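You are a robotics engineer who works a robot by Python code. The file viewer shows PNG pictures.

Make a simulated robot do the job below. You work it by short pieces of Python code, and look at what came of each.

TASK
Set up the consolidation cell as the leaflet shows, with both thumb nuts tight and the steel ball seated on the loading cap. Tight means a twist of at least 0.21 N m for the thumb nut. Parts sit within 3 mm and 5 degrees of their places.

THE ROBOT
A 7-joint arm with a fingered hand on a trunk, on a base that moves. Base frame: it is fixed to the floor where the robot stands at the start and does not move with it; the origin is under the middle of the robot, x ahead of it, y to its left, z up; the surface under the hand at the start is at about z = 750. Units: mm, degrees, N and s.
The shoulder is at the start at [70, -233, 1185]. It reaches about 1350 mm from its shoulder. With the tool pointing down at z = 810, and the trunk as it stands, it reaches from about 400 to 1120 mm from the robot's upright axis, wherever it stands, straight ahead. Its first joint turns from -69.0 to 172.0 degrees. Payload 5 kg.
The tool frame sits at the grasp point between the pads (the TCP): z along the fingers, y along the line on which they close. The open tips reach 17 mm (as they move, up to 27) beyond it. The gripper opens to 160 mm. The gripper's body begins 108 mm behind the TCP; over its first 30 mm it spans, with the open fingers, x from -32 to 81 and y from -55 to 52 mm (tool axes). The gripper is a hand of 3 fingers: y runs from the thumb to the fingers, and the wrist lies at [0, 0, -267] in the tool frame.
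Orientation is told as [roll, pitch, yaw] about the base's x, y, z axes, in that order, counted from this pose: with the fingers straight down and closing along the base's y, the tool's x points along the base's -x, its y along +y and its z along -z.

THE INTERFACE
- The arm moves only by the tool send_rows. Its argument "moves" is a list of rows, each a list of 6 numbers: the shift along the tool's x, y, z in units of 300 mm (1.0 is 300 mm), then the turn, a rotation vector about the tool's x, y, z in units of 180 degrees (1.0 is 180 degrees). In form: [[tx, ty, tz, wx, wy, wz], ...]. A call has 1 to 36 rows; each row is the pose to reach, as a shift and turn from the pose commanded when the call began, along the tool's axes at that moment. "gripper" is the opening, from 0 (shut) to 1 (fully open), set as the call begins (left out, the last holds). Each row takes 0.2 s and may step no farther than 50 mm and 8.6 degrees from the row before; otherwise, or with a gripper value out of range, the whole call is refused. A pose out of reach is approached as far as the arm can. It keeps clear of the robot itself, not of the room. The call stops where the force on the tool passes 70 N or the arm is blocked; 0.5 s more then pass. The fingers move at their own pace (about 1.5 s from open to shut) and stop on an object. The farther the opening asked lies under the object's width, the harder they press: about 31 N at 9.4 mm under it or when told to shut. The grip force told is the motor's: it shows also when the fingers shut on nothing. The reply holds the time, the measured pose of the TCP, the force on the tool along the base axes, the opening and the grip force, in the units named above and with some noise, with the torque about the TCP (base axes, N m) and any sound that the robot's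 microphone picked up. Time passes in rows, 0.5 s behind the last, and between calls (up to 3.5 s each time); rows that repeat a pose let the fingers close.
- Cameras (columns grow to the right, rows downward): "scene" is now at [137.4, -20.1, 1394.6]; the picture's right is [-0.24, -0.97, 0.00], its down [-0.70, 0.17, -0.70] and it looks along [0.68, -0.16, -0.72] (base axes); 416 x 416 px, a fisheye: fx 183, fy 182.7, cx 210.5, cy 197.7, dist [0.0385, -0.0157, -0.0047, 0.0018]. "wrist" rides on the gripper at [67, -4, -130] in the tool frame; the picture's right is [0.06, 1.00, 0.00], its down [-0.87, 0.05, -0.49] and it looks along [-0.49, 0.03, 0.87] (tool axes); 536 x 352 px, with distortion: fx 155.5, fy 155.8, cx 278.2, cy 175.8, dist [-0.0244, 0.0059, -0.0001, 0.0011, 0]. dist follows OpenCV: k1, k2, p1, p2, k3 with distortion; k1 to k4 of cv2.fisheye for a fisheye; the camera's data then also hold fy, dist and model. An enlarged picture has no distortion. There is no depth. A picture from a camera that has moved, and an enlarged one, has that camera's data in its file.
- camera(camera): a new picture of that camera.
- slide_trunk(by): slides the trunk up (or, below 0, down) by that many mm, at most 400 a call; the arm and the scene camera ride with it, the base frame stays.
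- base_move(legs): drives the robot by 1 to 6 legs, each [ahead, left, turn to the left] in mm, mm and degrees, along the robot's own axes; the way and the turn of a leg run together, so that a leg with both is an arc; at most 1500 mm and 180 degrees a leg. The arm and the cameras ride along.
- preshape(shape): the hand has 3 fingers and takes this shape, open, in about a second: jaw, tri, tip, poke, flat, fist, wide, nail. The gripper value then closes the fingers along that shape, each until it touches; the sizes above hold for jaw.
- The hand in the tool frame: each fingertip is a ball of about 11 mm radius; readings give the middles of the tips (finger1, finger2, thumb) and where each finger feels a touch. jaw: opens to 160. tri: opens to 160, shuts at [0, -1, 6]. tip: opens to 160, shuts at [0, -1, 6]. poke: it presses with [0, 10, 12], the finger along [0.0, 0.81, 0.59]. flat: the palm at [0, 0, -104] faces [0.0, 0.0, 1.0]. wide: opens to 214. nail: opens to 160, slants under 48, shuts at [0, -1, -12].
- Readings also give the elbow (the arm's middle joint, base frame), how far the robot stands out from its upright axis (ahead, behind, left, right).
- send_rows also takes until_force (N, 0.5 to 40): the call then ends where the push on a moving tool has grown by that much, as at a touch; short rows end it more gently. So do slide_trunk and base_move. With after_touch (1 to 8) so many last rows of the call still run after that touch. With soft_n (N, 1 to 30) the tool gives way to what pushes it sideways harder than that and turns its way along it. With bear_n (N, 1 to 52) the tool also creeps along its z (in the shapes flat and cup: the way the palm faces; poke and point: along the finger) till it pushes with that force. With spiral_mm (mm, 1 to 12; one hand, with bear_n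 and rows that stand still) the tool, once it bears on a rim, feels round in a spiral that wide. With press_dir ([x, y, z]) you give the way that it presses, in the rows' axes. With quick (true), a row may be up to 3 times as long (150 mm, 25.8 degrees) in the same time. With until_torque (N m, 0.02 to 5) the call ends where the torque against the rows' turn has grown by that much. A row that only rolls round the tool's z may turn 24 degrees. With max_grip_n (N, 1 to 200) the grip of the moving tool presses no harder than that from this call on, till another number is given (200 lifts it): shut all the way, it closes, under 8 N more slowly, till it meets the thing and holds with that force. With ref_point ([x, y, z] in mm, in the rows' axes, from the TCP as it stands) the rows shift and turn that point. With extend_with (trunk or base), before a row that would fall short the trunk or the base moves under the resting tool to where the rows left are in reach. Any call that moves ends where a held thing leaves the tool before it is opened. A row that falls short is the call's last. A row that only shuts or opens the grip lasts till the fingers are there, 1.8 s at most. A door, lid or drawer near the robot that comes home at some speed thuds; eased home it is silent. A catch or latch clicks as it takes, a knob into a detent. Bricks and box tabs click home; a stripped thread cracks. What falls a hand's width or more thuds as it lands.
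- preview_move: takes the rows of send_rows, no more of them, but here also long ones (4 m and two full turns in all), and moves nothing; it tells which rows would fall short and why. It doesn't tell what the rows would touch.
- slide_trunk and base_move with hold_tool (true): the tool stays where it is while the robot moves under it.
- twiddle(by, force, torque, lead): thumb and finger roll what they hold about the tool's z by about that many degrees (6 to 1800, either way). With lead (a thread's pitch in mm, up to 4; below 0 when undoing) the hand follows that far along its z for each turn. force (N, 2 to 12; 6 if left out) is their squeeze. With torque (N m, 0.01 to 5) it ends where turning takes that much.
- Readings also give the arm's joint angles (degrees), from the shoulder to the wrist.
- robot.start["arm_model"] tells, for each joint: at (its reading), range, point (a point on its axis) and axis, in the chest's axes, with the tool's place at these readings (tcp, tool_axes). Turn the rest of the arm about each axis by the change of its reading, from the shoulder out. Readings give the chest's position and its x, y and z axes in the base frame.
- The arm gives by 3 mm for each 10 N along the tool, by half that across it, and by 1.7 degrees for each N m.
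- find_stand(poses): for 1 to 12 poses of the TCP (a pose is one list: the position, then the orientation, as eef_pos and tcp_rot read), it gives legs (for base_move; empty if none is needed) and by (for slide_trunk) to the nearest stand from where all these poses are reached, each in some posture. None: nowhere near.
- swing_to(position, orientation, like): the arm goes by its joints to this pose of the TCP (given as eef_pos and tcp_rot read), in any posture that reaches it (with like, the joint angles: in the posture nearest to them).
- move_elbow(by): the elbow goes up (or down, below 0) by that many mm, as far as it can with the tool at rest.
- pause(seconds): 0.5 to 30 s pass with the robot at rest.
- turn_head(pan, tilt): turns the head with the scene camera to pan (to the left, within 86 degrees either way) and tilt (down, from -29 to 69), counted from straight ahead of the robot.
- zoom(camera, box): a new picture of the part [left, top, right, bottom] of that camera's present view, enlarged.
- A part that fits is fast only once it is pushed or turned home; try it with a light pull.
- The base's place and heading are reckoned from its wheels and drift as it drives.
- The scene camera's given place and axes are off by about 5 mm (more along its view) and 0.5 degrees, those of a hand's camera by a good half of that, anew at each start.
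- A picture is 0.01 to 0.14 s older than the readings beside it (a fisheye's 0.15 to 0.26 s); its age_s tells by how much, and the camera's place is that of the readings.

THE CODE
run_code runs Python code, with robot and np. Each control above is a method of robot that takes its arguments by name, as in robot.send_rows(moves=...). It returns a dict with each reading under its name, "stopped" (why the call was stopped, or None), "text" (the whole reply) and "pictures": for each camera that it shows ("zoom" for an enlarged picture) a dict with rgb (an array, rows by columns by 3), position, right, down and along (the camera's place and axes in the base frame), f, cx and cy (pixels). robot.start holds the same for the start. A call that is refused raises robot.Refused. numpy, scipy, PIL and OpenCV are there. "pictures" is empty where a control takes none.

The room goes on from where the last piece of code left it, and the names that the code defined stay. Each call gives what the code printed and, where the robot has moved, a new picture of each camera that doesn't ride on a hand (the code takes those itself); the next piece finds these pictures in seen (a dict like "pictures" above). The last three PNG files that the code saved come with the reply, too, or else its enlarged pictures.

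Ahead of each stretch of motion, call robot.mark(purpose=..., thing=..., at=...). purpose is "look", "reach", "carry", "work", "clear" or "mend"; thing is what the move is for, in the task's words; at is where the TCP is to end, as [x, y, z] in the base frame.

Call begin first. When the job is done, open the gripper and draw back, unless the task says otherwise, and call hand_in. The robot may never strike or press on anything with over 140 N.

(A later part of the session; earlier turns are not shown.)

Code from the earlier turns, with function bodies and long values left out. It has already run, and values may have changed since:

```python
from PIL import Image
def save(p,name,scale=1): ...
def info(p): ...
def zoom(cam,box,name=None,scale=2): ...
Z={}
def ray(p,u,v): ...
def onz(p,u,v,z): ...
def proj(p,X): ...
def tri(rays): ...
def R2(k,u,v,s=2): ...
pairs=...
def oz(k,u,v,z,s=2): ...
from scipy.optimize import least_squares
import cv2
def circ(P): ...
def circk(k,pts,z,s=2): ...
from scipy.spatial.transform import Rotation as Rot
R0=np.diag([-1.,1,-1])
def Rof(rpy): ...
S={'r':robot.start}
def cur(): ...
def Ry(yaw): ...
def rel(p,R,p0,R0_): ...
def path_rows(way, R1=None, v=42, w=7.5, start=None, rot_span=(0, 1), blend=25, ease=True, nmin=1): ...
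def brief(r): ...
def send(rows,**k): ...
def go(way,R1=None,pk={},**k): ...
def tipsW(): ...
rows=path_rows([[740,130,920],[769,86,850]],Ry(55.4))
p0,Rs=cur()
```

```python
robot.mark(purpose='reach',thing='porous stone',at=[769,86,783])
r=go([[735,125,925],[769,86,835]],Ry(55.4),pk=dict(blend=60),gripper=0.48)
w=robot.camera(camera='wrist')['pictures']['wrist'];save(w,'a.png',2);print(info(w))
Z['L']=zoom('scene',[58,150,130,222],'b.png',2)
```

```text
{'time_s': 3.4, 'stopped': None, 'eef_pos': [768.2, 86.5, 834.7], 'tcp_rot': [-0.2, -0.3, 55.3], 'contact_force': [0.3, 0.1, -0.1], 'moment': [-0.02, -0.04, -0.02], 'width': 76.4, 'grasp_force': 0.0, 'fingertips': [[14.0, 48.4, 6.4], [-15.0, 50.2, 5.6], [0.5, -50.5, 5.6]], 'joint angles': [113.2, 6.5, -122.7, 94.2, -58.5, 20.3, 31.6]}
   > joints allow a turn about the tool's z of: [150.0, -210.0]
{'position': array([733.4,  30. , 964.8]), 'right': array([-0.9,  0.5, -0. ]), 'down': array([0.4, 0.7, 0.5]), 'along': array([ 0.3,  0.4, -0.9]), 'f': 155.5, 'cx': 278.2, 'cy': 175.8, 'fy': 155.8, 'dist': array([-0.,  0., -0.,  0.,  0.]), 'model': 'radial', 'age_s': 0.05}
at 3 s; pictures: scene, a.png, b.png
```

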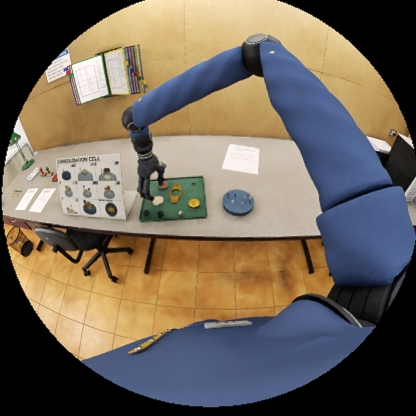

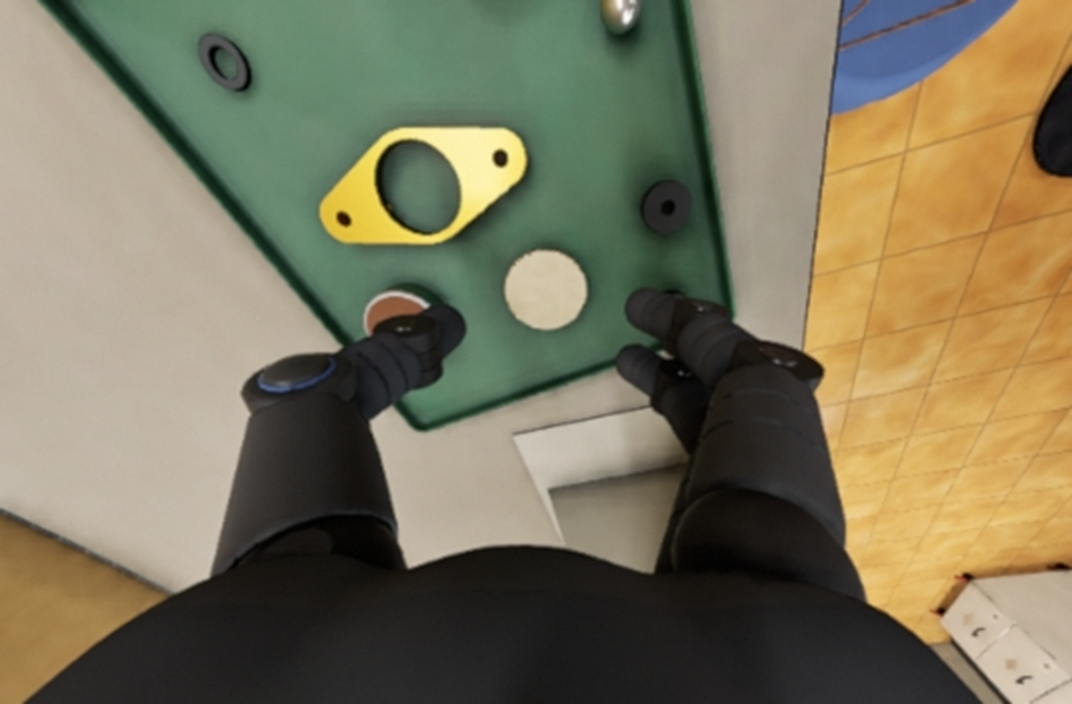

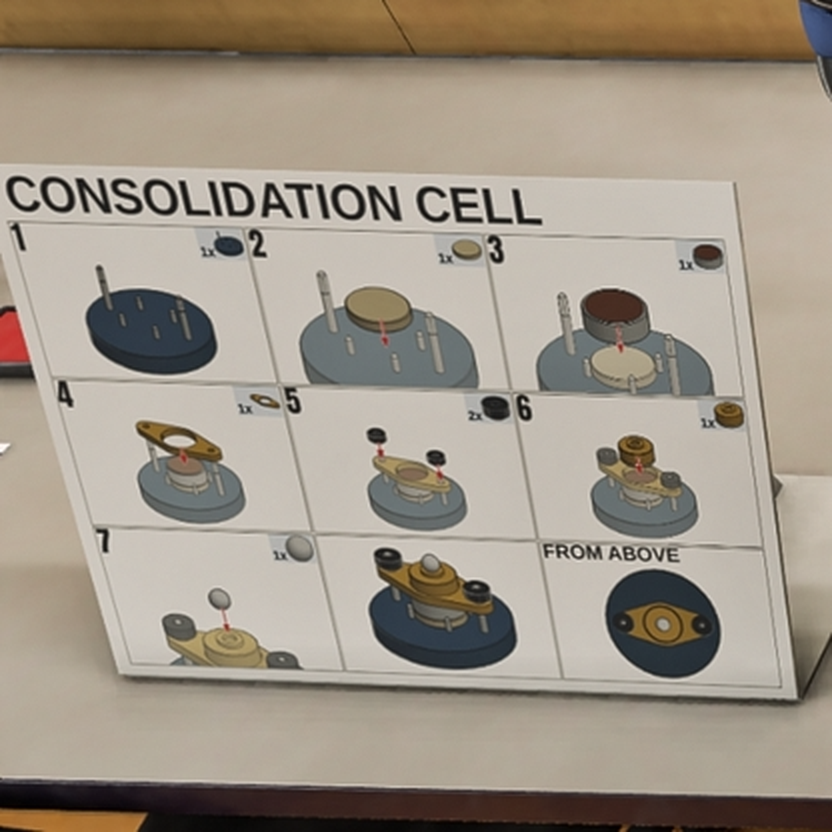

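```python
np.set_printoptions(precision=2,suppress=True,linewidth=150)
POSE={}
def wz(key,box,name=None,scale=2):
    Z[key]=zoom('wrist',box,name,scale);POSE[key]=(cur(),np.array(S['r']['fingertips']));return Z[key]
wz('w1s',[228,115,318,175],'a.png')
wz('w1p',[150,50,280,135],'b.png')
wz('w1n',[285,0,375,125],'c.png')
wz('w1f',[170,130,360,210])
for k in ['w1s','w1p','w1n']: print(info(Z[k]),Z[k]['rgb'].shape)
p,R=cur();print(R.T@(Z['w1s']['position']-p),[R.T@Z['w1s'][k] for k in ('right','down','along')])
```

```text
{'position': array([733.4,  30. , 964.8]), 'right': array([-0.86,  0.52, -0.  ]), 'down': array([0.45, 0.75, 0.5 ]), 'along': array([ 0.26,  0.42, -0.87]), 'f': 905.1, 'cx': 299.0, 'cy': 355.3, 'age_s': 0.05} (351, 536, 3)
{'position': array([733.4,  30. , 964.8]), 'right': array([-0.86,  0.52, -0.  ]), 'down': array([0.45, 0.75, 0.5 ]), 'along': array([ 0.26,  0.42, -0.87]), 'f': 621.2, 'cx': 527.4, 'cy': 513.8, 'age_s': 0.05} (351, 536, 3)
{'position': array([733.4,  30. , 964.8]), 'right': array([-0.86,  0.52, -0.  ]), 'down': array([0.45, 0.75, 0.5 ]), 'along': array([ 0.26,  0.42, -0.87]), 'f': 423.7, 'cx': 124.2, 'cy': 489.2, 'age_s': 0.05} (351, 536, 3)
[  65.58   -4.01 -130.43] [array([0.06, 1.  , 0.  ]), array([-0.87,  0.06, -0.49]), array([-0.49,  0.03,  0.87])]
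at 3 s; pictures: a.png, b.png, c.png
```

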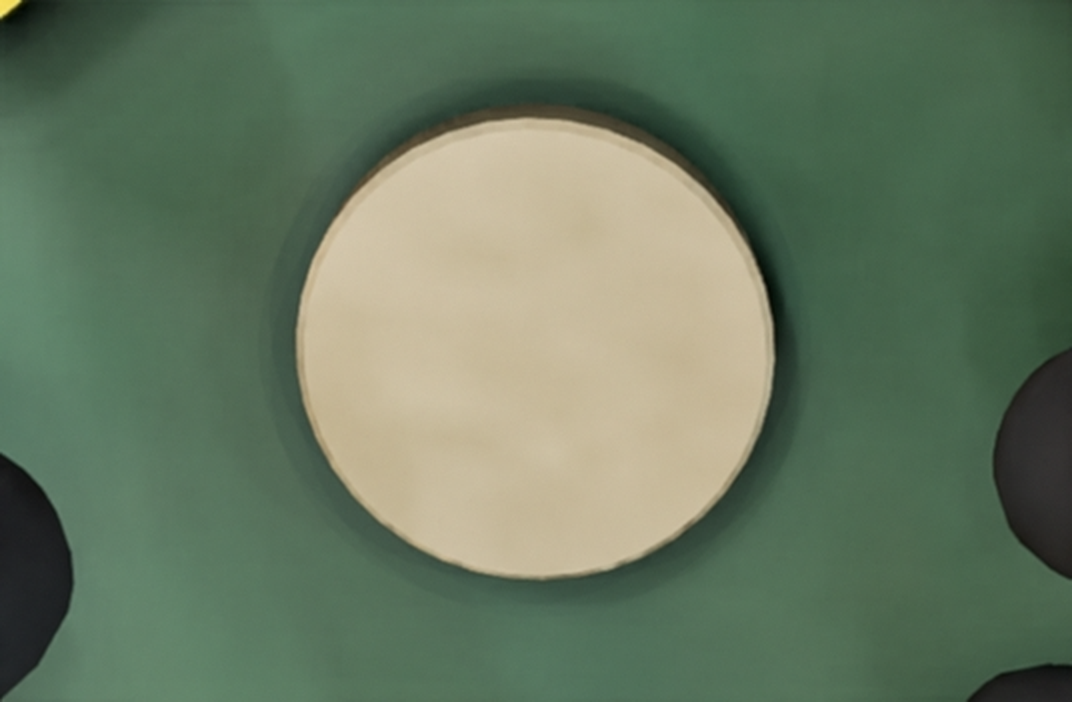

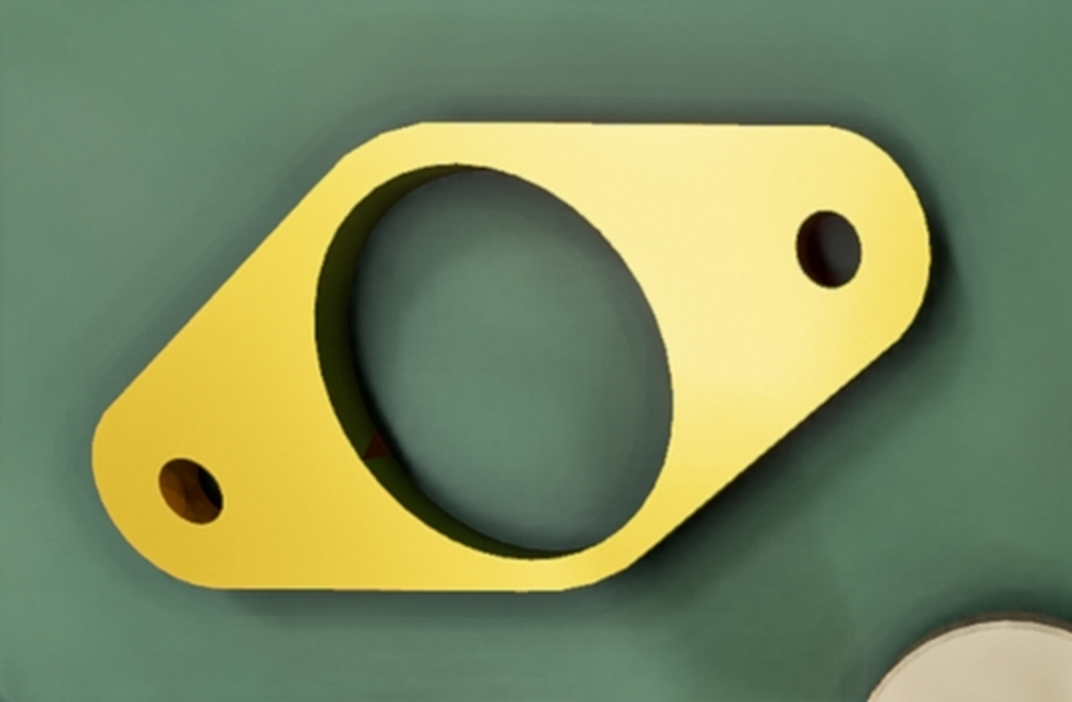

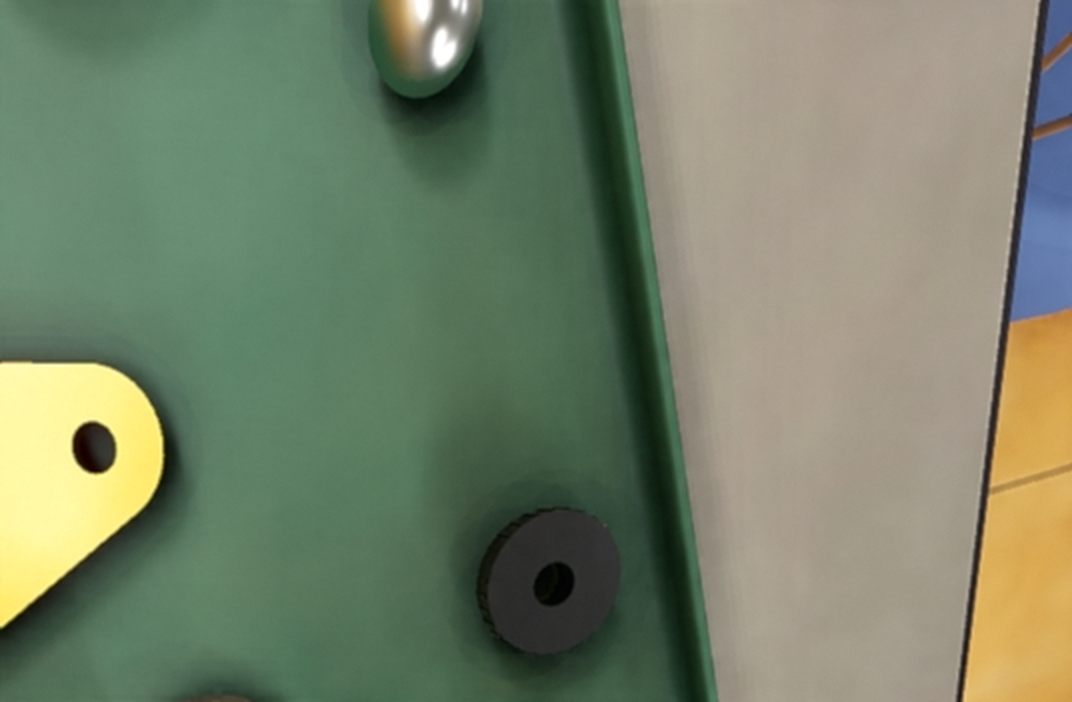

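```python
for i in range(3):
    r=robot.camera(camera='wrist');w=r['pictures']['wrist']
    print(w['position'],w['right'].tolist(),w['along'].tolist(),r.get('eef_pos'),r.get('tcp_rot'))
print(r['text'])
from scipy.ndimage import map_coordinates, gaussian_filter
def edges(p,c,rad,z,span=4,n=90,ang=(0,360),sig=0.8):
    im=gaussian_filter(np.asarray(p['rgb']).astype(float),(sig,sig,0))
    out=[]
    for a in np.radians(np.linspace(ang[0],ang[1],n,endpoint=False)):
        e=np.array([np.cos(a),np.sin(a),0]);X=np.array([c[0],c[1],z])+rad*e
        q=proj(p,X);tq=proj(p,X+0.1*np.array([-e[1],e[0],0]))-q;nn=np.array([tq[1],-tq[0]]);nn/=np.linalg.norm(nn)
        t=np.arange(-span,span+.01,0.25);P=q+t[:,None]*nn
        if P.min()<1 or P[:,0].max()>im.shape[1]-2 or P[:,1].max()>im.shape[0]-2: continue
        v=np.stack([map_coordinates(im[...,k],[P[:,1],P[:,0]],order=3 if False else 1) for k in range(3)],1)
        g=np.linalg.norm(v[4:]-v[:-4],axis=1);i=g.argmax()
        if 0<i<len(g)-1:
            wgt=np.clip(g-0.7*g[i],0,None)*(np.abs(np.arange(len(g))-i)<7);ti=(wgt*t[2:-2]).sum()/wgt.sum()
            out.append(np.r_[q+ti*nn,g[i]])
    return np.array(out)
def fitc(p,c,rad,z,spans=(8,4,3),ang=(0,360),fixr=False,**k):
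    c=np.array(c[:2],float)
    for sp in spans:
        E=edges(p,c,rad,z,span=sp,ang=ang,**k);P=np.array([onz(p,u,v,z) for u,v,_ in E])[:,:2]
        s=least_squares(lambda x:np.linalg.norm(P-x[:2],axis=1)-(rad if fixr else x[2]),[*c,rad],loss='cauchy',f_scale=0.15)
        c=s.x[:2];rad=rad if fixr else s.x[2]
    res=np.linalg.norm(P-c,axis=1)-rad
    return dict(c=c,r=round(float(rad),2),z=z,med=round(float(np.median(np.abs(res))),3),n=len(P),E=E[np.abs(res)<0.5,:2])
def show(d): return {k:v for k,v in d.items() if k!='E'}
def overlay(p,circles,name,scale=2,pts=[]):
    im=np.array(Image.fromarray(np.asarray(p['rgb']).astype(np.uint8)).resize((p['rgb'].shape[1]*scale,p['rgb'].shape[0]*scale),Image.LANCZOS))
    for c,rad,z in circles:
        a=np.linspace(0,2*np.pi,72,endpoint=False)
        q=proj(p,np.c_[c[0]+rad*np.cos(a),c[1]+rad*np.sin(a),np.full(len(a),z)])
        for u,v in (q+0.5)*scale-0.5: cv2.circle(im,(int(round(u)),int(round(v))),1,(255,0,0),-1)
    for X in pts:
        u,v=(proj(p,X)+0.5)*scale-0.5;cv2.drawMarker(im,(int(round(u)),int(round(v))),(0,255,255),cv2.MARKER_CROSS,10,1)
    Image.fromarray(im).save(name)
for z in (760,764,768):
    c=oz('w1s',536,348,z);print('stone',show(fitc(Z['w1s'],c,28.3,z)), show(fitc(Z['wt'],oz('wt',755,408,z),28.3,z,ang=(0,180))), show(fitc(Z['s1'],oz('s1',385,423,z),28.3,z)))
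print('nut2',tri([R2('w1n',554,583),R2('wt',682,236)]),tri([R2('w1n',554,583),R2('t1',287,717)]))
print('holes',tri([R2('w1p',829,249),R2('t1',540,491)]),tri([R2('w1p',191,491),R2('t1',590,238)]))
```

```text
[733.4  30.  964.8] [-0.8569, 0.5154, -0.0044] [0.2588, 0.4229, -0.8684] None None
[733.4  30.  964.8] [-0.8569, 0.5154, -0.0044] [0.2588, 0.4229, -0.8684] None None
[733.4  30.  964.8] [-0.8569, 0.5154, -0.0044] [0.2588, 0.4229, -0.8684] None None
taken
stone {'c': array([776.59,  85.58]), 'r': 27.97, 'z': 760, 'med': 0.038, 'n': 90} {'c': array([772.73,  81.84]), 'r': 28.2, 'z': 760, 'med': 0.075, 'n': 90} {'c': array([779.82,  87.49]), 'r': 28.36, 'z': 760, 'med': 0.117, 'n': 90}
stone {'c': array([775.74,  84.5 ]), 'r': 27.42, 'z': 764, 'med': 0.037, 'n': 90} {'c': array([770.51,  84.13]), 'r': 27.91, 'z': 764, 'med': 0.074, 'n': 90} {'c': array([775.77,  86.81]), 'r': 28.18, 'z': 764, 'med': 0.116, 'n': 90}
stone {'c': array([774.71,  82.61]), 'r': 27.46, 'z': 768, 'med': 0.11, 'n': 64} {'c': array([768.3 ,  86.42]), 'r': 27.62, 'z': 768, 'med': 0.073, 'n': 90} {'c': array([771.72,  86.13]), 'r': 28.0, 'z': 768, 'med': 0.115, 'n': 90}
nut2 (array([684.6 ,  75.54, 765.96]), [2.652986273500484, 2.652986273500664]) (array([687.23,  77.76, 767.54]), [1.120607904984005, 1.1206079049840492])
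holes (array([756.37,   6.77, 764.34]), [0.303376990989985, 0.3033769909900036]) (array([855.17, -17.8 , 766.88]), [0.5751832014885363, 0.5751832014884475])
at 3 s; pictures: none, as the robot has not moved
```

```python
OBS=[]  # (point name, picture key, u, v, sigma px)
def addpt(name,k,u,v,s=2,sig=0.7): OBS.append((name,k,(u+0.5)/s-0.5,(v+0.5)/s-0.5,sig))
def addc(name,k,u,v,rad,z,s=2,sig=0.5,**kw):
    d=fitc(Z[k],oz(k,u,v,z,s),rad,z,**kw);q=proj(Z[k],[*d['c'],z]);OBS.append((name,k,q[0],q[1],sig));print(name,k,show(d));return d
sm=dict(spans=(3,2,2),n=40)
addc('bore','w1p',493,361,25.3,765,spans=(5,3,2));addc('bore','s2',366,396,25.3,765,spans=(3,2,2))
addc('hN','w1p',829,249,4.4,765,**sm);addc('hN','s2',339,525,4.4,765,**sm)
addc('hF','w1p',191,491,4.4,765,**sm);addc('hF','s2',389,272,4.4,765,**sm)
addc('nut2','w1n',554,583,4.2,770,**sm);addc('nut2','s1',422,647,4.2,770,**sm);addc('nut2','wt',682,236,4.2,770,**sm)
addc('nut1','s1',163,630,4.2,770,**sm);addc('nut1','wt',840,290,4.2,770,**sm)
addc('stone','w1s',536,348,27.5,763,spans=(4,3,2));addc('stone','s1',385,423,28,763,spans=(3,2,2));addc('stone','wt',755,408,28,763,ang=(-10,200),spans=(4,3,2),sig=1)
addc('cap','s3',404,418,6.7,782,**sm);addc('cap','wb',983,543,6.7,782,**sm)
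for k,(a,b) in pairs.items():
    if k.startswith(('stud','pin','ball')): addpt(k,*a,sig=1.0);addpt(k,*b,sig=1.2)
def iswrist(p): return p['position'][0]>300
DW=np.zeros(6);DS=np.zeros(6)
def corr(p,dw=None,ds=None):
    d=(DW if dw is None else dw) if iswrist(p) else (DS if ds is None else ds)
    M=np.stack([p['right'],p['down'],p['along']],1);U,_,Vt=np.linalg.svd(M);M=U@Vt
    M2=M@Rot.from_rotvec(np.radians(d[3:])).as_matrix()
    q=dict(p);q['position']=np.array(p['position'])+M@d[:3];q['right'],q['down'],q['along']=M2.T;return q
def BA(extra=None,verbose=True):
    global DW,DS,PT
    names=sorted({o[0] for o in OBS});names=[n for n in names if sum(o[0]==n for o in OBS)>1]
    X0=[tri([ray(Z[o[1]],o[2],o[3]) for o in OBS if o[0]==n])[0] for n in names]
    keys={o[1] for o in OBS}
    def f(x):
        dw,ds=x[:6],x[6:12];P=dict(zip(names,x[12:].reshape(-1,3)));C={k:corr(Z[k],dw,ds) for k in keys}
        res=[(proj(C[k],P[n])-[u,v])/s for n,k,u,v,s in OBS if n in P]
        res+=[dw/np.array([2,2,2.5,.25,.25,.25]),ds/np.array([3.5,3.5,6,.4,.4,.4])]
        if extra: res.append(np.array(extra(P,dw,ds)))
        return np.concatenate(res)
    s=least_squares(f,np.r_[DW,DS,np.ravel(X0)],loss='soft_l1',f_scale=2)
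    DW,DS=s.x[:6],s.x[6:12];PT=dict(zip(names,s.x[12:].reshape(-1,3)))
    sd=np.sqrt(np.diag(np.linalg.inv(s.jac.T@s.jac)))
    if verbose:
        print('DW',DW,'+-',sd[:6]);print('DS',DS,'+-',sd[6:12])
        for i,n in enumerate(names): print(n,PT[n],'+-',sd[12+3*i:15+3*i],[(k,np.round(proj(corr(Z[k]),PT[n])-[u,v],1).tolist()) for m,k,u,v,_ in OBS if m==n])
BA(lambda P,dw,ds:[(P['hN'][2]-P['hF'][2])/.1,(P['hN'][2]-P['bore'][2])/.1,(P['nut1'][2]-P['nut2'][2])/.1]+[(P['pinA'][2]-P[k][2])/.1 for k in('pinB','pinC','pinD')])
```

```text
bore w1p {'c': array([806.16,  -5.6 ]), 'r': 24.92, 'z': 765, 'med': 0.023, 'n': 90}
bore s2 {'c': array([806.59,  -5.54]), 'r': 25.57, 'z': 765, 'med': 0.064, 'n': 90}
hN w1p {'c': array([756.47,   6.53]), 'r': 4.47, 'z': 765, 'med': 0.009, 'n': 40}
hN s2 {'c': array([755.53,   7.05]), 'r': 4.55, 'z': 765, 'med': 0.058, 'n': 40}
hF w1p {'c': array([856.04, -17.73]), 'r': 4.48, 'z': 765, 'med': 0.014, 'n': 40}
hF s2 {'c': array([857.78, -18.18]), 'r': 4.56, 'z': 765, 'med': 0.044, 'n': 40}
nut2 w1n {'c': array([687.93,  76.17]), 'r': 4.14, 'z': 770, 'med': 0.015, 'n': 40}
nut2 s1 {'c': array([684.94,  78.82]), 'r': 4.3, 'z': 770, 'med': 0.046, 'n': 40}
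nut2 wt {'c': array([681.44,  76.29]), 'r': 3.86, 'z': 770, 'med': 0.037, 'n': 40}
nut1 s1 {'c': array([706.58, 144.27]), 'r': 4.3, 'z': 770, 'med': 0.034, 'n': 40}
nut1 wt {'c': array([702.36, 141.29]), 'r': 3.84, 'z': 770, 'med': 0.028, 'n': 40}
stone w1s {'c': array([775.39,  84.19]), 'r': 27.91, 'z': 763, 'med': 0.117, 'n': 48}
stone s1 {'c': array([776.78,  86.98]), 'r': 28.22, 'z': 763, 'med': 0.115, 'n': 90}
stone wt {'c': array([771.08,  83.57]), 'r': 27.97, 'z': 763, 'med': 0.077, 'n': 88}
cap s3 {'c': array([705.97, -81.82]), 'r': 6.51, 'z': 782, 'med': 0.05, 'n': 40}
cap wb {'c': array([702.68, -83.61]), 'r': 6.38, 'z': 782, 'med': 0.042, 'n': 40}
DW [ 2.72 -0.31 -1.44 -0.06  0.34  0.03] +- [1.5  1.65 2.24 0.19 0.17 0.19]
DS [ 0.97  1.76  2.88 -0.16 -0.06 -0.23] +- [2.87 2.85 4.36 0.18 0.18 0.21]
ball [667.81 -13.82 760.87] +- [1.69 1.59 2.88] [('t1', [-0.0, 0.0]), ('wt', [-0.0, 0.0])]
bore [804.63  -5.11 759.99] +- [1.34 1.41 2.71] [('w1p', [0.0, -0.0]), ('s2', [-0.0, -0.0])]
cap [703.85 -81.66 778.09] +- [1.58 1.71 2.83] [('s3', [0.0, -0.1]), ('wb', [0.1, -0.2])]
hF [855.79 -17.43 759.99] +- [1.41 1.45 2.71] [('w1p', [-0.0, -0.1]), ('s2', [-0.3, -0.1])]
hN [753.55   7.22 759.99] +- [1.33 1.41 2.71] [('w1p', [-0.0, 0.1]), ('s2', [0.1, 0.1])]
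nut1 [703.87 144.18 765.37] +- [1.27 1.21 2.47] [('s1', [-0.0, 0.0]), ('wt', [-0.1, 0.1])]
nut2 [682.7   78.75 765.37] +- [1.33 1.31 2.47] [('w1n', [0.0, -0.2]), ('s1', [-0.0, -0.1]), ('wt', [0.2, 0.1])]
pinA [ 701.11 -279.6   790.22] +- [2.22 2.77 3.27] [('b', [-0.2, 0.2]), ('wb', [-0.4, 0.4])]
pinB [ 664.05 -254.1   790.22] +- [2.15 2.64 3.27] [('b', [-0.0, 0.2]), ('wb', [-0.1, 0.2])]
pinC [ 675.62 -316.37  790.21] +- [2.33 2.99 3.27] [('b', [-0.2, 0.4]), ('wb', [-0.4, 0.7])]
pinD [ 638.65 -291.05  790.23] +- [2.27 2.87 3.27] [('b', [0.3, 0.2]), ('wb', [0.3, 0.1])]
stone [772.46  86.78 759.89] +- [1.14 1.15 2.59] [('w1s', [0.0, 0.1]), ('s1', [0.2, 0.1]), ('wt', [-0.3, -0.1])]
studLbase [ 699.41 -242.28  772.95] +- [2.14 2.6  3.27] [('b', [0.1, -0.6]), ('wb', [0.3, -0.9])]
studLtop [ 699.65 -242.2   829.37] +- [2.09 2.55 3.13] [('b', [0.0, -0.1]), ('wb', [0.1, -0.2])]
at 3 s; pictures: none, as the robot has not moved
```

```python
Z['h1']=zoom('scene',[130,165,180,215],'a.png')
tw=tipsW();print(tw)
overlay(corr(Z['h1']),[(PT['stone'],28.2,PT['stone'][2])],'a.png',pts=list(tw))
overlay(corr(Z['w1f']),[(t,11,t[2]) for t in tw],'b.png',pts=list(tw))
```

```text
[[720.48 102.56 828.06]
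 [735.5  127.42 829.  ]
 [809.47  57.35 829.27]]
at 3 s; pictures: a.png, b.png
```

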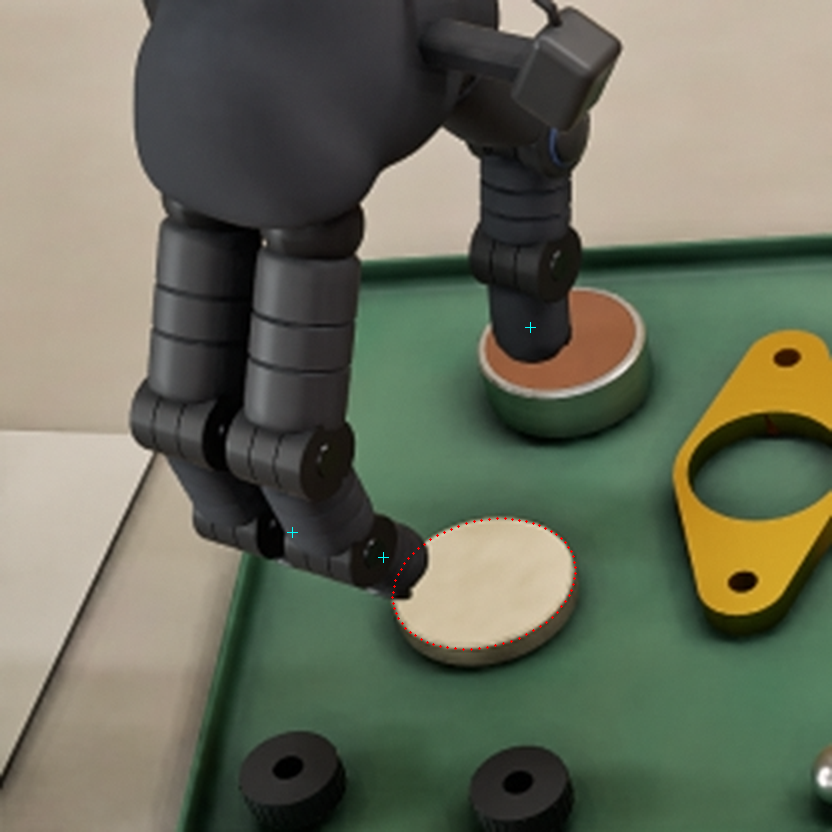

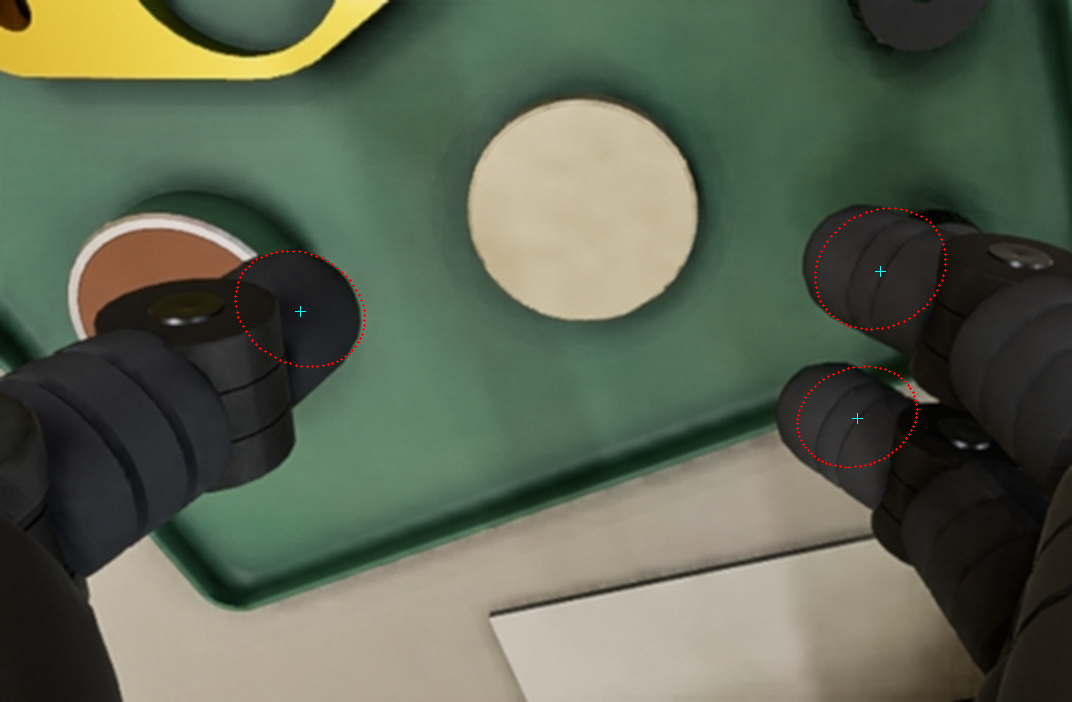

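```python
MS=[]
def camM(w):
    M=np.stack([w['right'],w['down'],w['along']],1);U,_,Vt=np.linalg.svd(M);return U@Vt
def addms(r,w):
    p,R=np.array(r['eef_pos'],float),Rof(r['tcp_rot']);MS.append((p,R,np.array(w['position'],float),camM(w)))
addms(robot.start,Z['wt']);addms(S['r'],Z['w1s'])
def mount():
    Rm=Rot.from_matrix([R.T@M for p,R,c,M in MS]).mean().as_matrix()   # camera axes in tool frame
    t=np.mean([M.T@(p-c) for p,R,c,M in MS],0)                          # TCP in camera frame
    return Rm,t
def poseof(w):
    Rm,t=mount();M=camM(w);return np.array(w['position'])+M@t,M@Rm.T
def sync():
    w=robot.camera(camera='wrist')['pictures']['wrist'];addms(S['r'],w);S['w']=w;S['pose']=poseof(w)
    p,R=S['pose'];print('  pose',p,Rot.from_matrix(R@R0).as_euler('xyz',degrees=True))
def cur(): return S['pose']
S['pose']=poseof(Z['w1s']);print(S['pose'][0])
def send(rows,**k):
    r=robot.send_rows(moves=[[float(x) for x in q] for q in rows],**k);S['r']=r;brief(r);sync();return r
robot.mark(purpose='reach',thing='porous stone',at=[773.7,85.9,769])
r=go([[773.7,85.9,800],[773.7,85.9,778]],Ry(55.4),pk=dict(v=20))
r=go([[773.7,85.9,762]],Ry(55.4),pk=dict(v=2,ease=False),until_force=2)
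wz('w2s',[215,120,335,200],'a.png')
```

```text
[769.08  86.45 834.64]
{'time_s': 4.5, 'stopped': None, 'eef_pos': [771.9, 88.6, 778.9], 'tcp_rot': [0.4, 0.1, 55.3], 'contact_force': [0.1, 0.0, -0.5], 'moment': [0.01, 0.0, -0.03], 'width': 76.4, 'grasp_force': 0.1, 'fingertips': [[14.0, 48.4, 6.4], [-15.0, 50.2, 5.6], [0.5, -50.5, 5.6]], 'joint angles': [109.4, 5.4, -124.8, 92.1, -56.4, 18.2, 30.9]}
   > joints allow a turn about the tool's z of: [150.0, -210.0]
  pose [772.82  88.25 778.56] [ 0.33  0.11 55.3 ]
{'time_s': 6.0, 'stopped': "stopped in row 5: the force on the tool changed by as much as was asked; the commanded pose now lies on the row's line, as far along as the tool got", 'eef_pos': [773.7, 84.9, 772.1], 'tcp_rot': [0.4, 0.1, 55.3], 'contact_force': [0.0, 0.5, -0.1], 'moment': [0.01, 0.01, 0.01], 'width': 76.7, 'grasp_force': 0.0, 'fingertips': [[14.0, 48.4, 6.4], [-15.0, 50.2, 5.6], [0.5, -50.5, 5.6]], 'joint angles': [108.9, 5.6, -125.0, 92.0, -56.2, 17.8, 30.6]}
   > touch: [[15.9, 50.3, 19.3], -, -]
   > joints allow a turn about the tool's z of: [150.0, -210.0]
   > stopped in row 5: the force on the tool changed by as much as was asked; the commanded pose now lies on the row's line, as far along as the tool got
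  pose [774.54  85.63 772.2 ] [ 0.43  0.06 55.28]
at 6 s; pictures: scene, a.png
```

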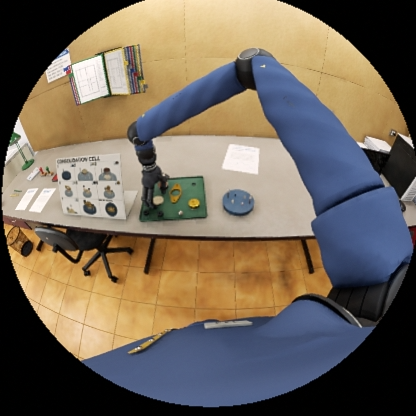

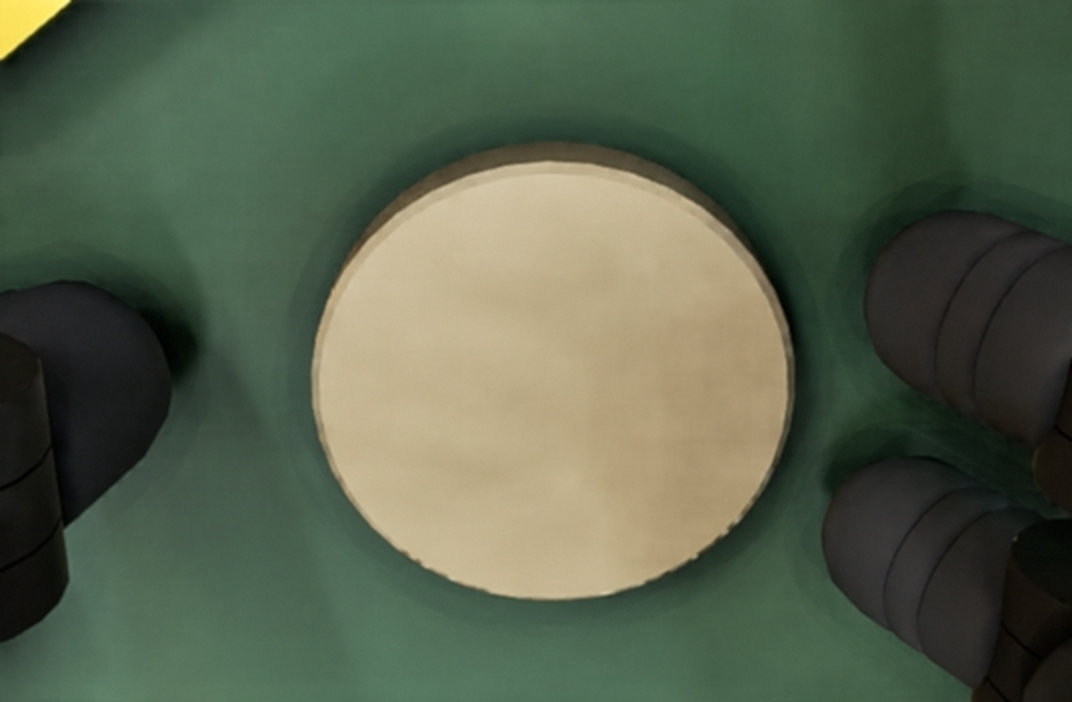

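```python
d=addc('stone','w2s',553,380,27.9,760,spans=(3,2,1.5),ang=(150,330))
d2=fitc(corr(Z['w2s']),PT['stone'],27.9,760,spans=(5,3,2));print(show(d2))
d3=fitc(corr(Z['w1s']),PT['stone'],27.9,760,spans=(5,3,2));print(show(d3))
C=corr(Z['w2s'])
overlay(C,[(d2['c'],d2['r'],760),(d2['c'],d2['r'],753)],'a.png')
C=corr(Z['s1'])
overlay(C,[(PT['stone'],28.2,760),(PT['stone'],28.2,753)],'b.png')
Z['h2']=zoom('scene',[140,180,180,220],'c.png')
```

```text
stone w2s {'c': array([775.49,  85.29]), 'r': 27.48, 'z': 760, 'med': 0.067, 'n': 54}
{'c': array([772.56,  87.29]), 'r': 28.11, 'z': 760, 'med': 0.147, 'n': 48}
{'c': array([772.98,  87.31]), 'r': 28.12, 'z': 760, 'med': 0.032, 'n': 89}
at 6 s; pictures: a.png, b.png, c.png
```

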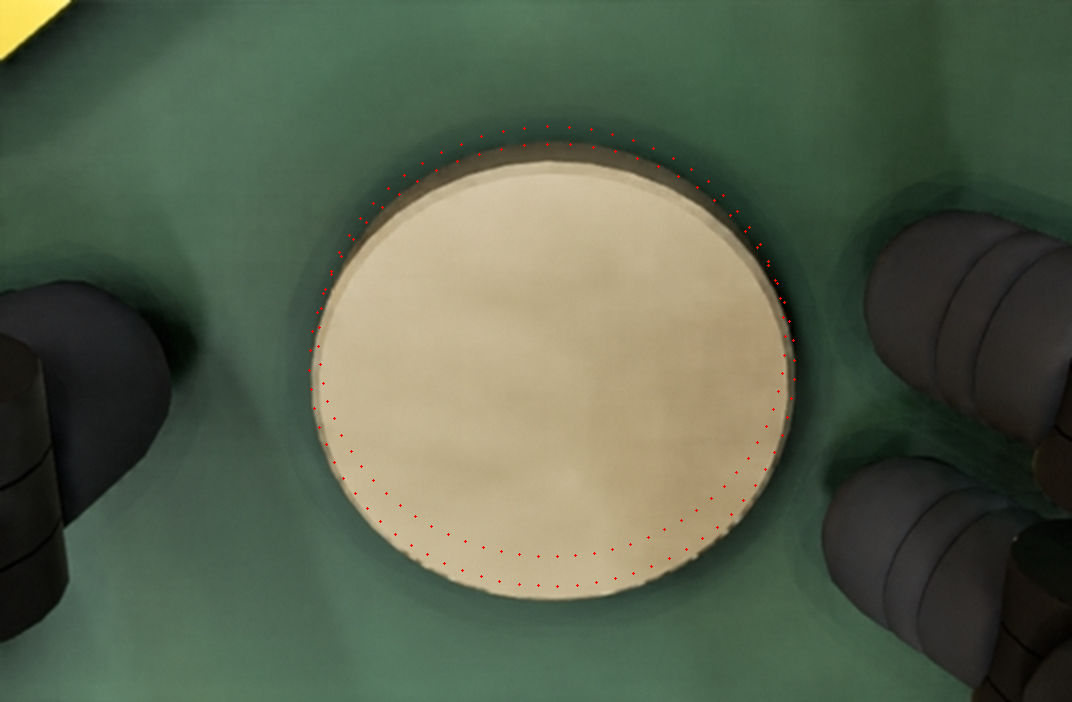

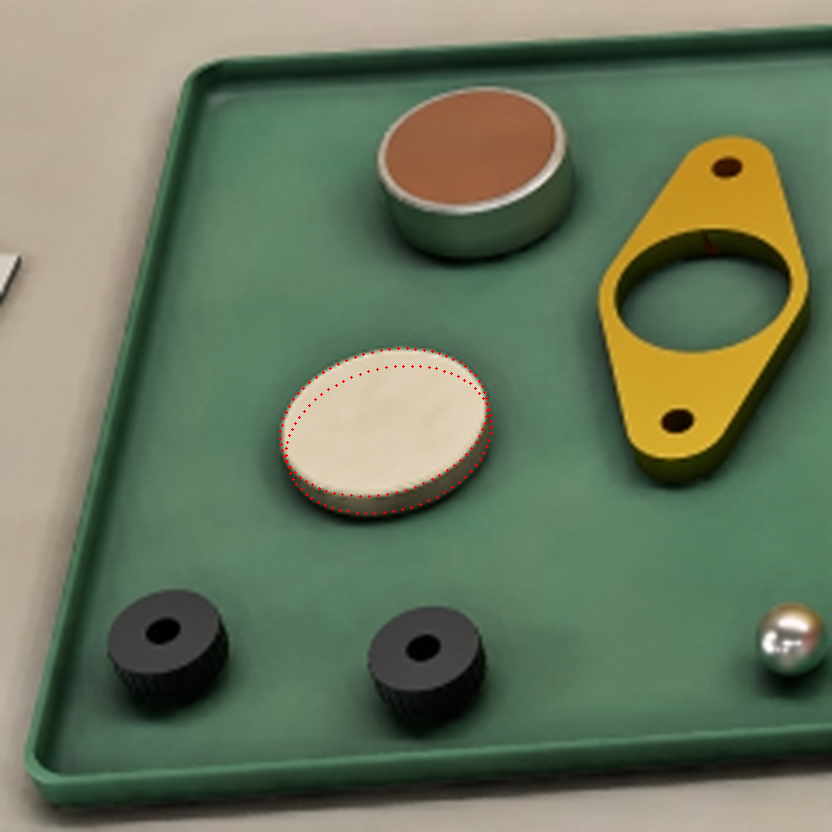

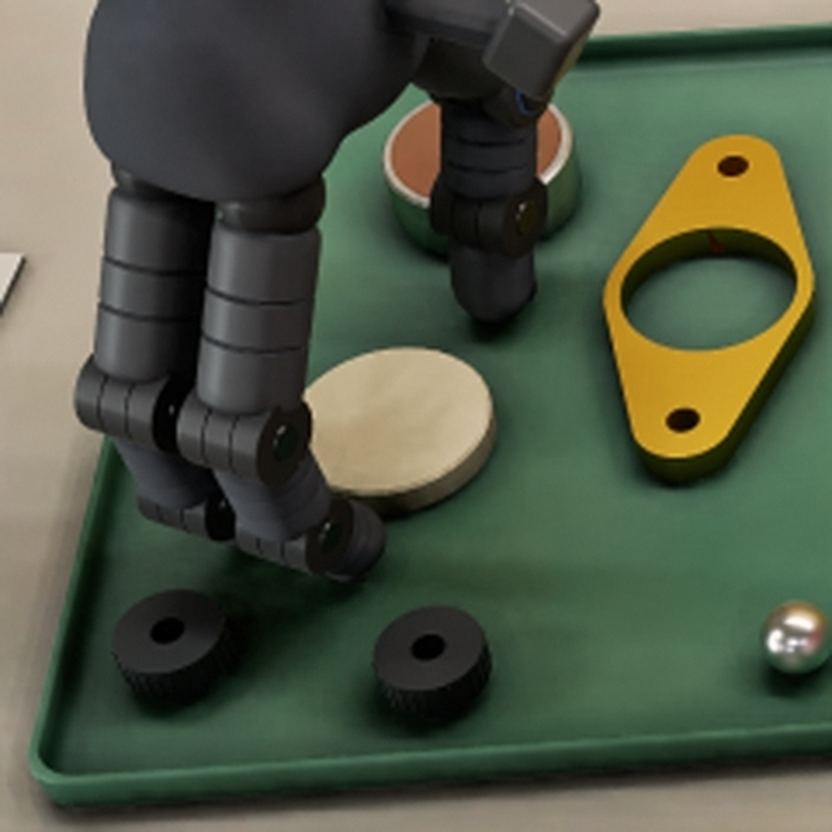

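```python
r=send([[0]*6],gripper=0.2,max_grip_n=9)
wz('w3s',[215,120,335,200],'a.png')
Z['h3']=zoom('scene',[140,180,180,220],'b.png')
```

```text
{'time_s': 6.9, 'stopped': None, 'eef_pos': [772.9, 85.7, 772.9], 'tcp_rot': [0.3, 0.0, 55.3], 'contact_force': [0.5, -1.0, 1.7], 'moment': [-0.04, -0.01, -0.02], 'width': 46.3, 'grasp_force': 4.4, 'fingertips': [[15.9, 34.1, 5.7], [-15.1, 34.2, 6.2], [0.0, -36.0, 4.7]], 'joint angles': [108.9, 5.5, -125.0, 92.1, -56.2, 17.6, 30.7]}
   > mean force: [0.03, -0.05, 1.49]
   > touch: [[11.9, 25.7, 9.4], [-10.8, 26.9, 9.9], [0.2, -25.9, 10.4]]
   > joints allow a turn about the tool's z of: [150.0, -210.0]
  pose [773.17  85.46 772.72] [ 0.24 -0.01 55.27]
at 7 s; pictures: scene, a.png, b.png
```

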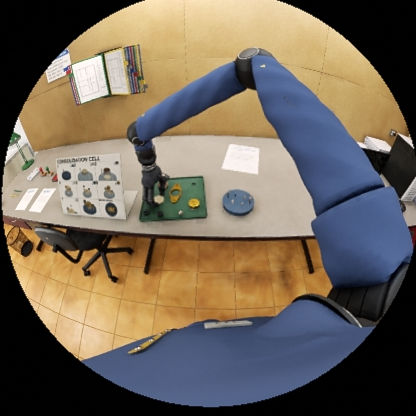

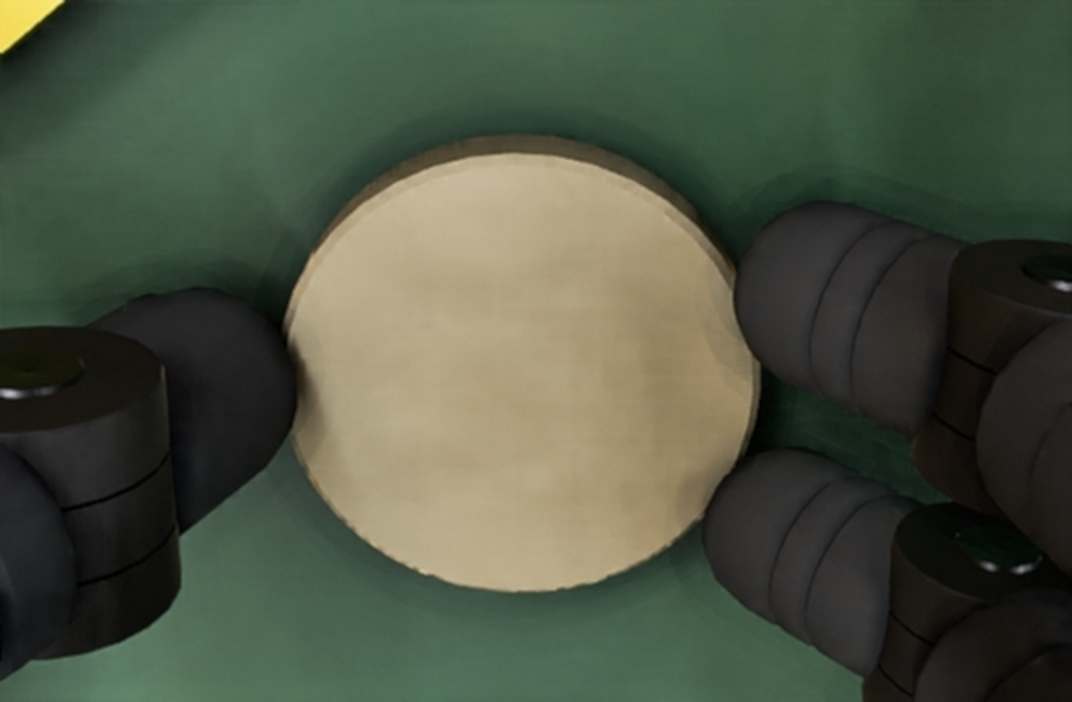

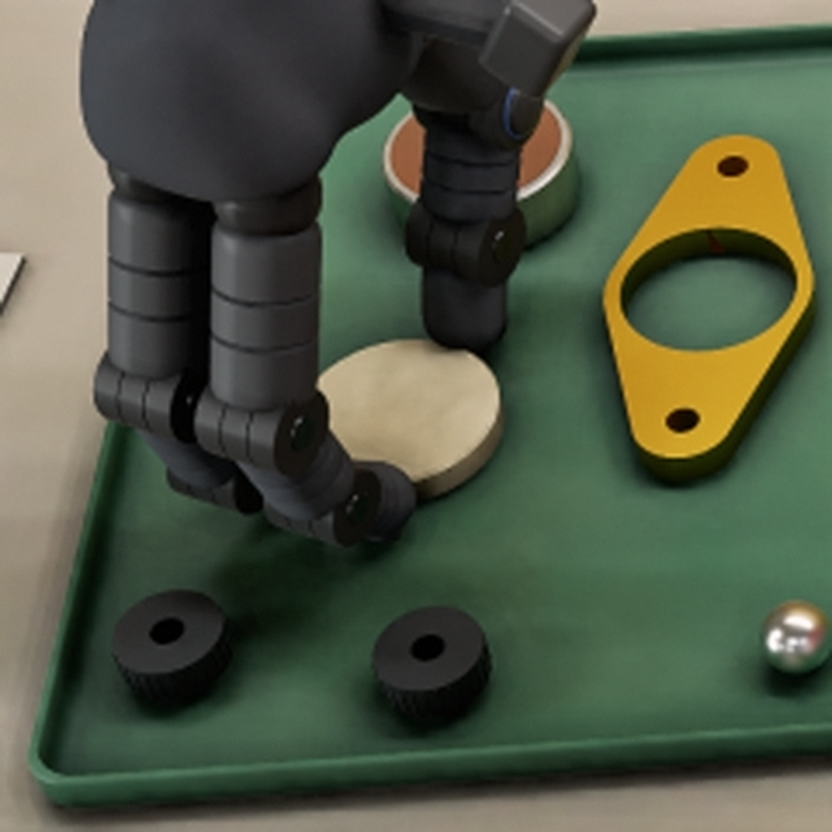

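```python
robot.mark(purpose='carry',thing='porous stone',at=[670,-286,793])
p,R=cur()
r=go([p+[0,0,30]],pk=dict(v=6))
wz('w4s',[215,120,335,200],'a.png')
Z['h4']=zoom('scene',[140,175,180,215],'b.png')
```

```text
{'time_s': 8.3, 'stopped': 'stopped in row 5: the held thing left the tool; the commanded pose is now the measured one', 'eef_pos': [773.8, 85.5, 782.6], 'tcp_rot': [0.4, -0.1, 55.3], 'contact_force': [0.4, 0.3, 0.0], 'moment': [-0.01, 0.0, -0.01], 'width': 32.9, 'grasp_force': 9.4, 'fingertips': [[14.6, 26.2, 4.7], [-14.8, 24.6, 4.8], [-0.5, -24.6, 3.2]], 'joint angles': [109.5, 5.9, -124.4, 92.4, -56.8, 18.1, 30.7]}
   > joints allow a turn about the tool's z of: [150.0, -210.0]
   > stopped in row 5: the held thing left the tool; the commanded pose is now the measured one
  pose [772.69  85.37 783.17] [ 0.42  0.08 55.26]
at 8 s; pictures: scene, a.png, b.png
```

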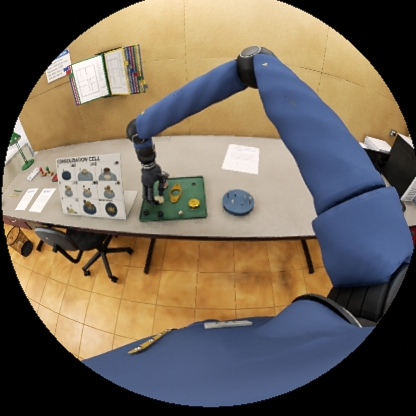

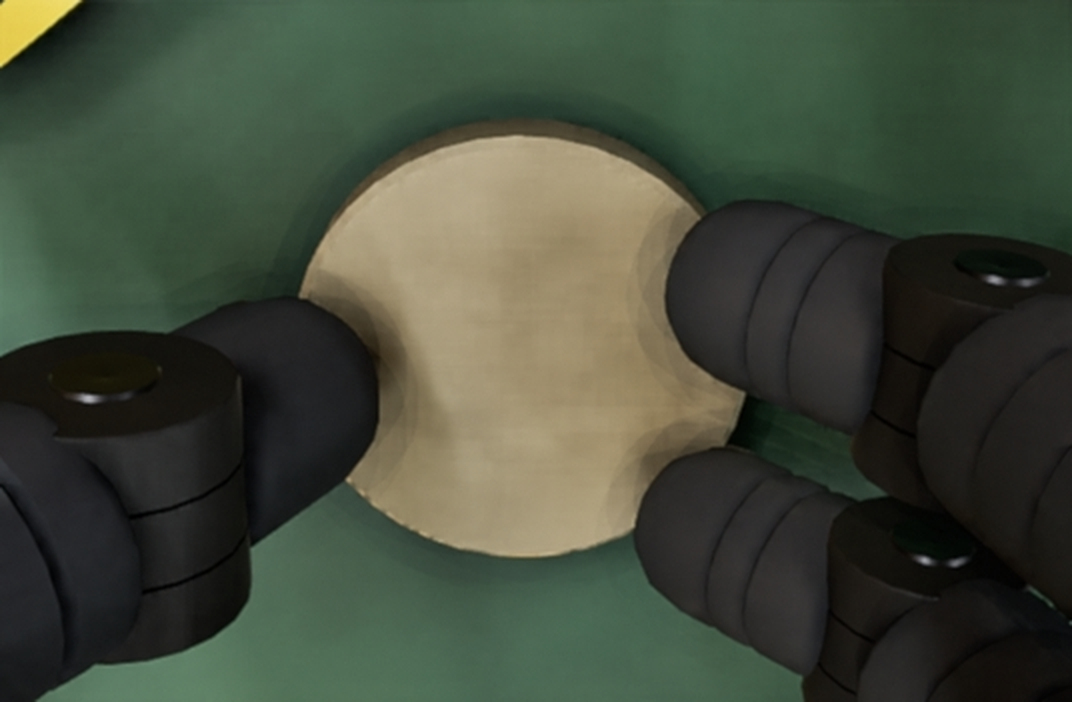

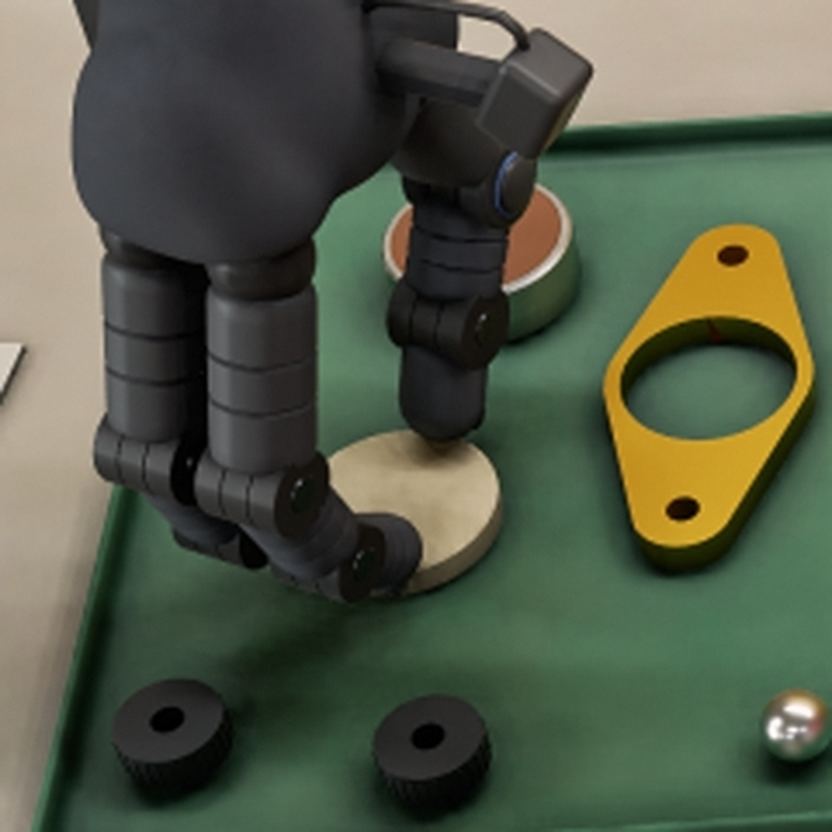

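```python
C=corr(Z['w4s']);d=fitc(C,onz(C,260,172,761.5),27.8,761.5,spans=(6,3,2));print(show(d))
st=d['c']
robot.mark(purpose='mend',thing='porous stone',at=[st[0],st[1],771.5])
Rg=Rof([1.6,0,55.4]);tgt=np.r_[st,772.5]-1.0*Rg[:,1]
p,R=cur()
r=send([rel([*tgt[:2],784],Rg,p,R)],gripper=0.42)
r=go([[*tgt[:2],773]],Rg,pk=dict(v=5))
r=send([[0]*6]*5,bear_n=3)
wz('w5s',[215,120,335,200],'a.png')
```

```text
{'c': array([773.15,  84.63]), 'r': 27.62, 'z': 761.5, 'med': 0.104, 'n': 60}
{'time_s': 9.0, 'stopped': None, 'eef_pos': [773.3, 83.4, 783.9], 'tcp_rot': [1.6, -0.2, 55.3], 'contact_force': [0.1, 0.8, -0.2], 'moment': [-0.02, -0.02, 0.0], 'width': 65.5, 'grasp_force': 0.0, 'fingertips': [[14.8, 42.6, 5.9], [-15.2, 43.1, 5.6], [0.2, -44.8, 5.2]], 'joint angles': [109.3, 6.4, -124.2, 92.0, -56.5, 19.1, 30.0]}
   > joints allow a turn about the tool's z of: [150.0, -210.0]
  pose [773.37  84.72 784.22] [ 1.51 -0.17 55.29]
{'time_s': 10.1, 'stopped': None, 'eef_pos': [775.0, 83.0, 773.3], 'tcp_rot': [1.4, -0.3, 55.2], 'contact_force': [0.0, -0.1, 3.3], 'moment': [-0.07, -0.05, -0.01], 'width': 67.1, 'grasp_force': 0.0, 'fingertips': [[14.7, 44.5, 6.0], [-15.3, 44.1, 5.6], [0.2, -44.8, 5.2]], 'joint angles': [108.5, 6.3, -124.5, 91.7, -56.3, 18.3, 29.8]}
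   > touch: [-, -, [2.6, -51.0, 18.1]]
   > joints allow a turn about the tool's z of: [150.0, -210.0]
  pose [773.98  82.38 772.65] [ 1.38 -0.15 55.31]
{'time_s': 11.4, 'stopped': None, 'eef_pos': [775.2, 83.2, 773.2], 'tcp_rot': [1.3, -0.2, 55.1], 'contact_force': [-0.7, 0.0, 2.9], 'moment': [-0.05, -0.09, -0.07], 'width': 67.2, 'grasp_force': 0.1, 'fingertips': [[14.7, 44.5, 6.0], [-15.3, 44.1, 5.6], [0.2, -44.8, 5.2]], 'joint angles': [108.5, 6.3, -124.5, 91.7, -56.3, 18.2, 29.9]}
   > mean force: [-0.83, -0.53, 2.69]
   > touch: [-, -, [1.3, -51.1, 18.2]]
   > joints allow a turn about the tool's z of: [150.0, -210.0]
  pose [774.18  82.5  772.59] [ 1.3  -0.14 55.24]
at 11 s; pictures: scene, a.png
```

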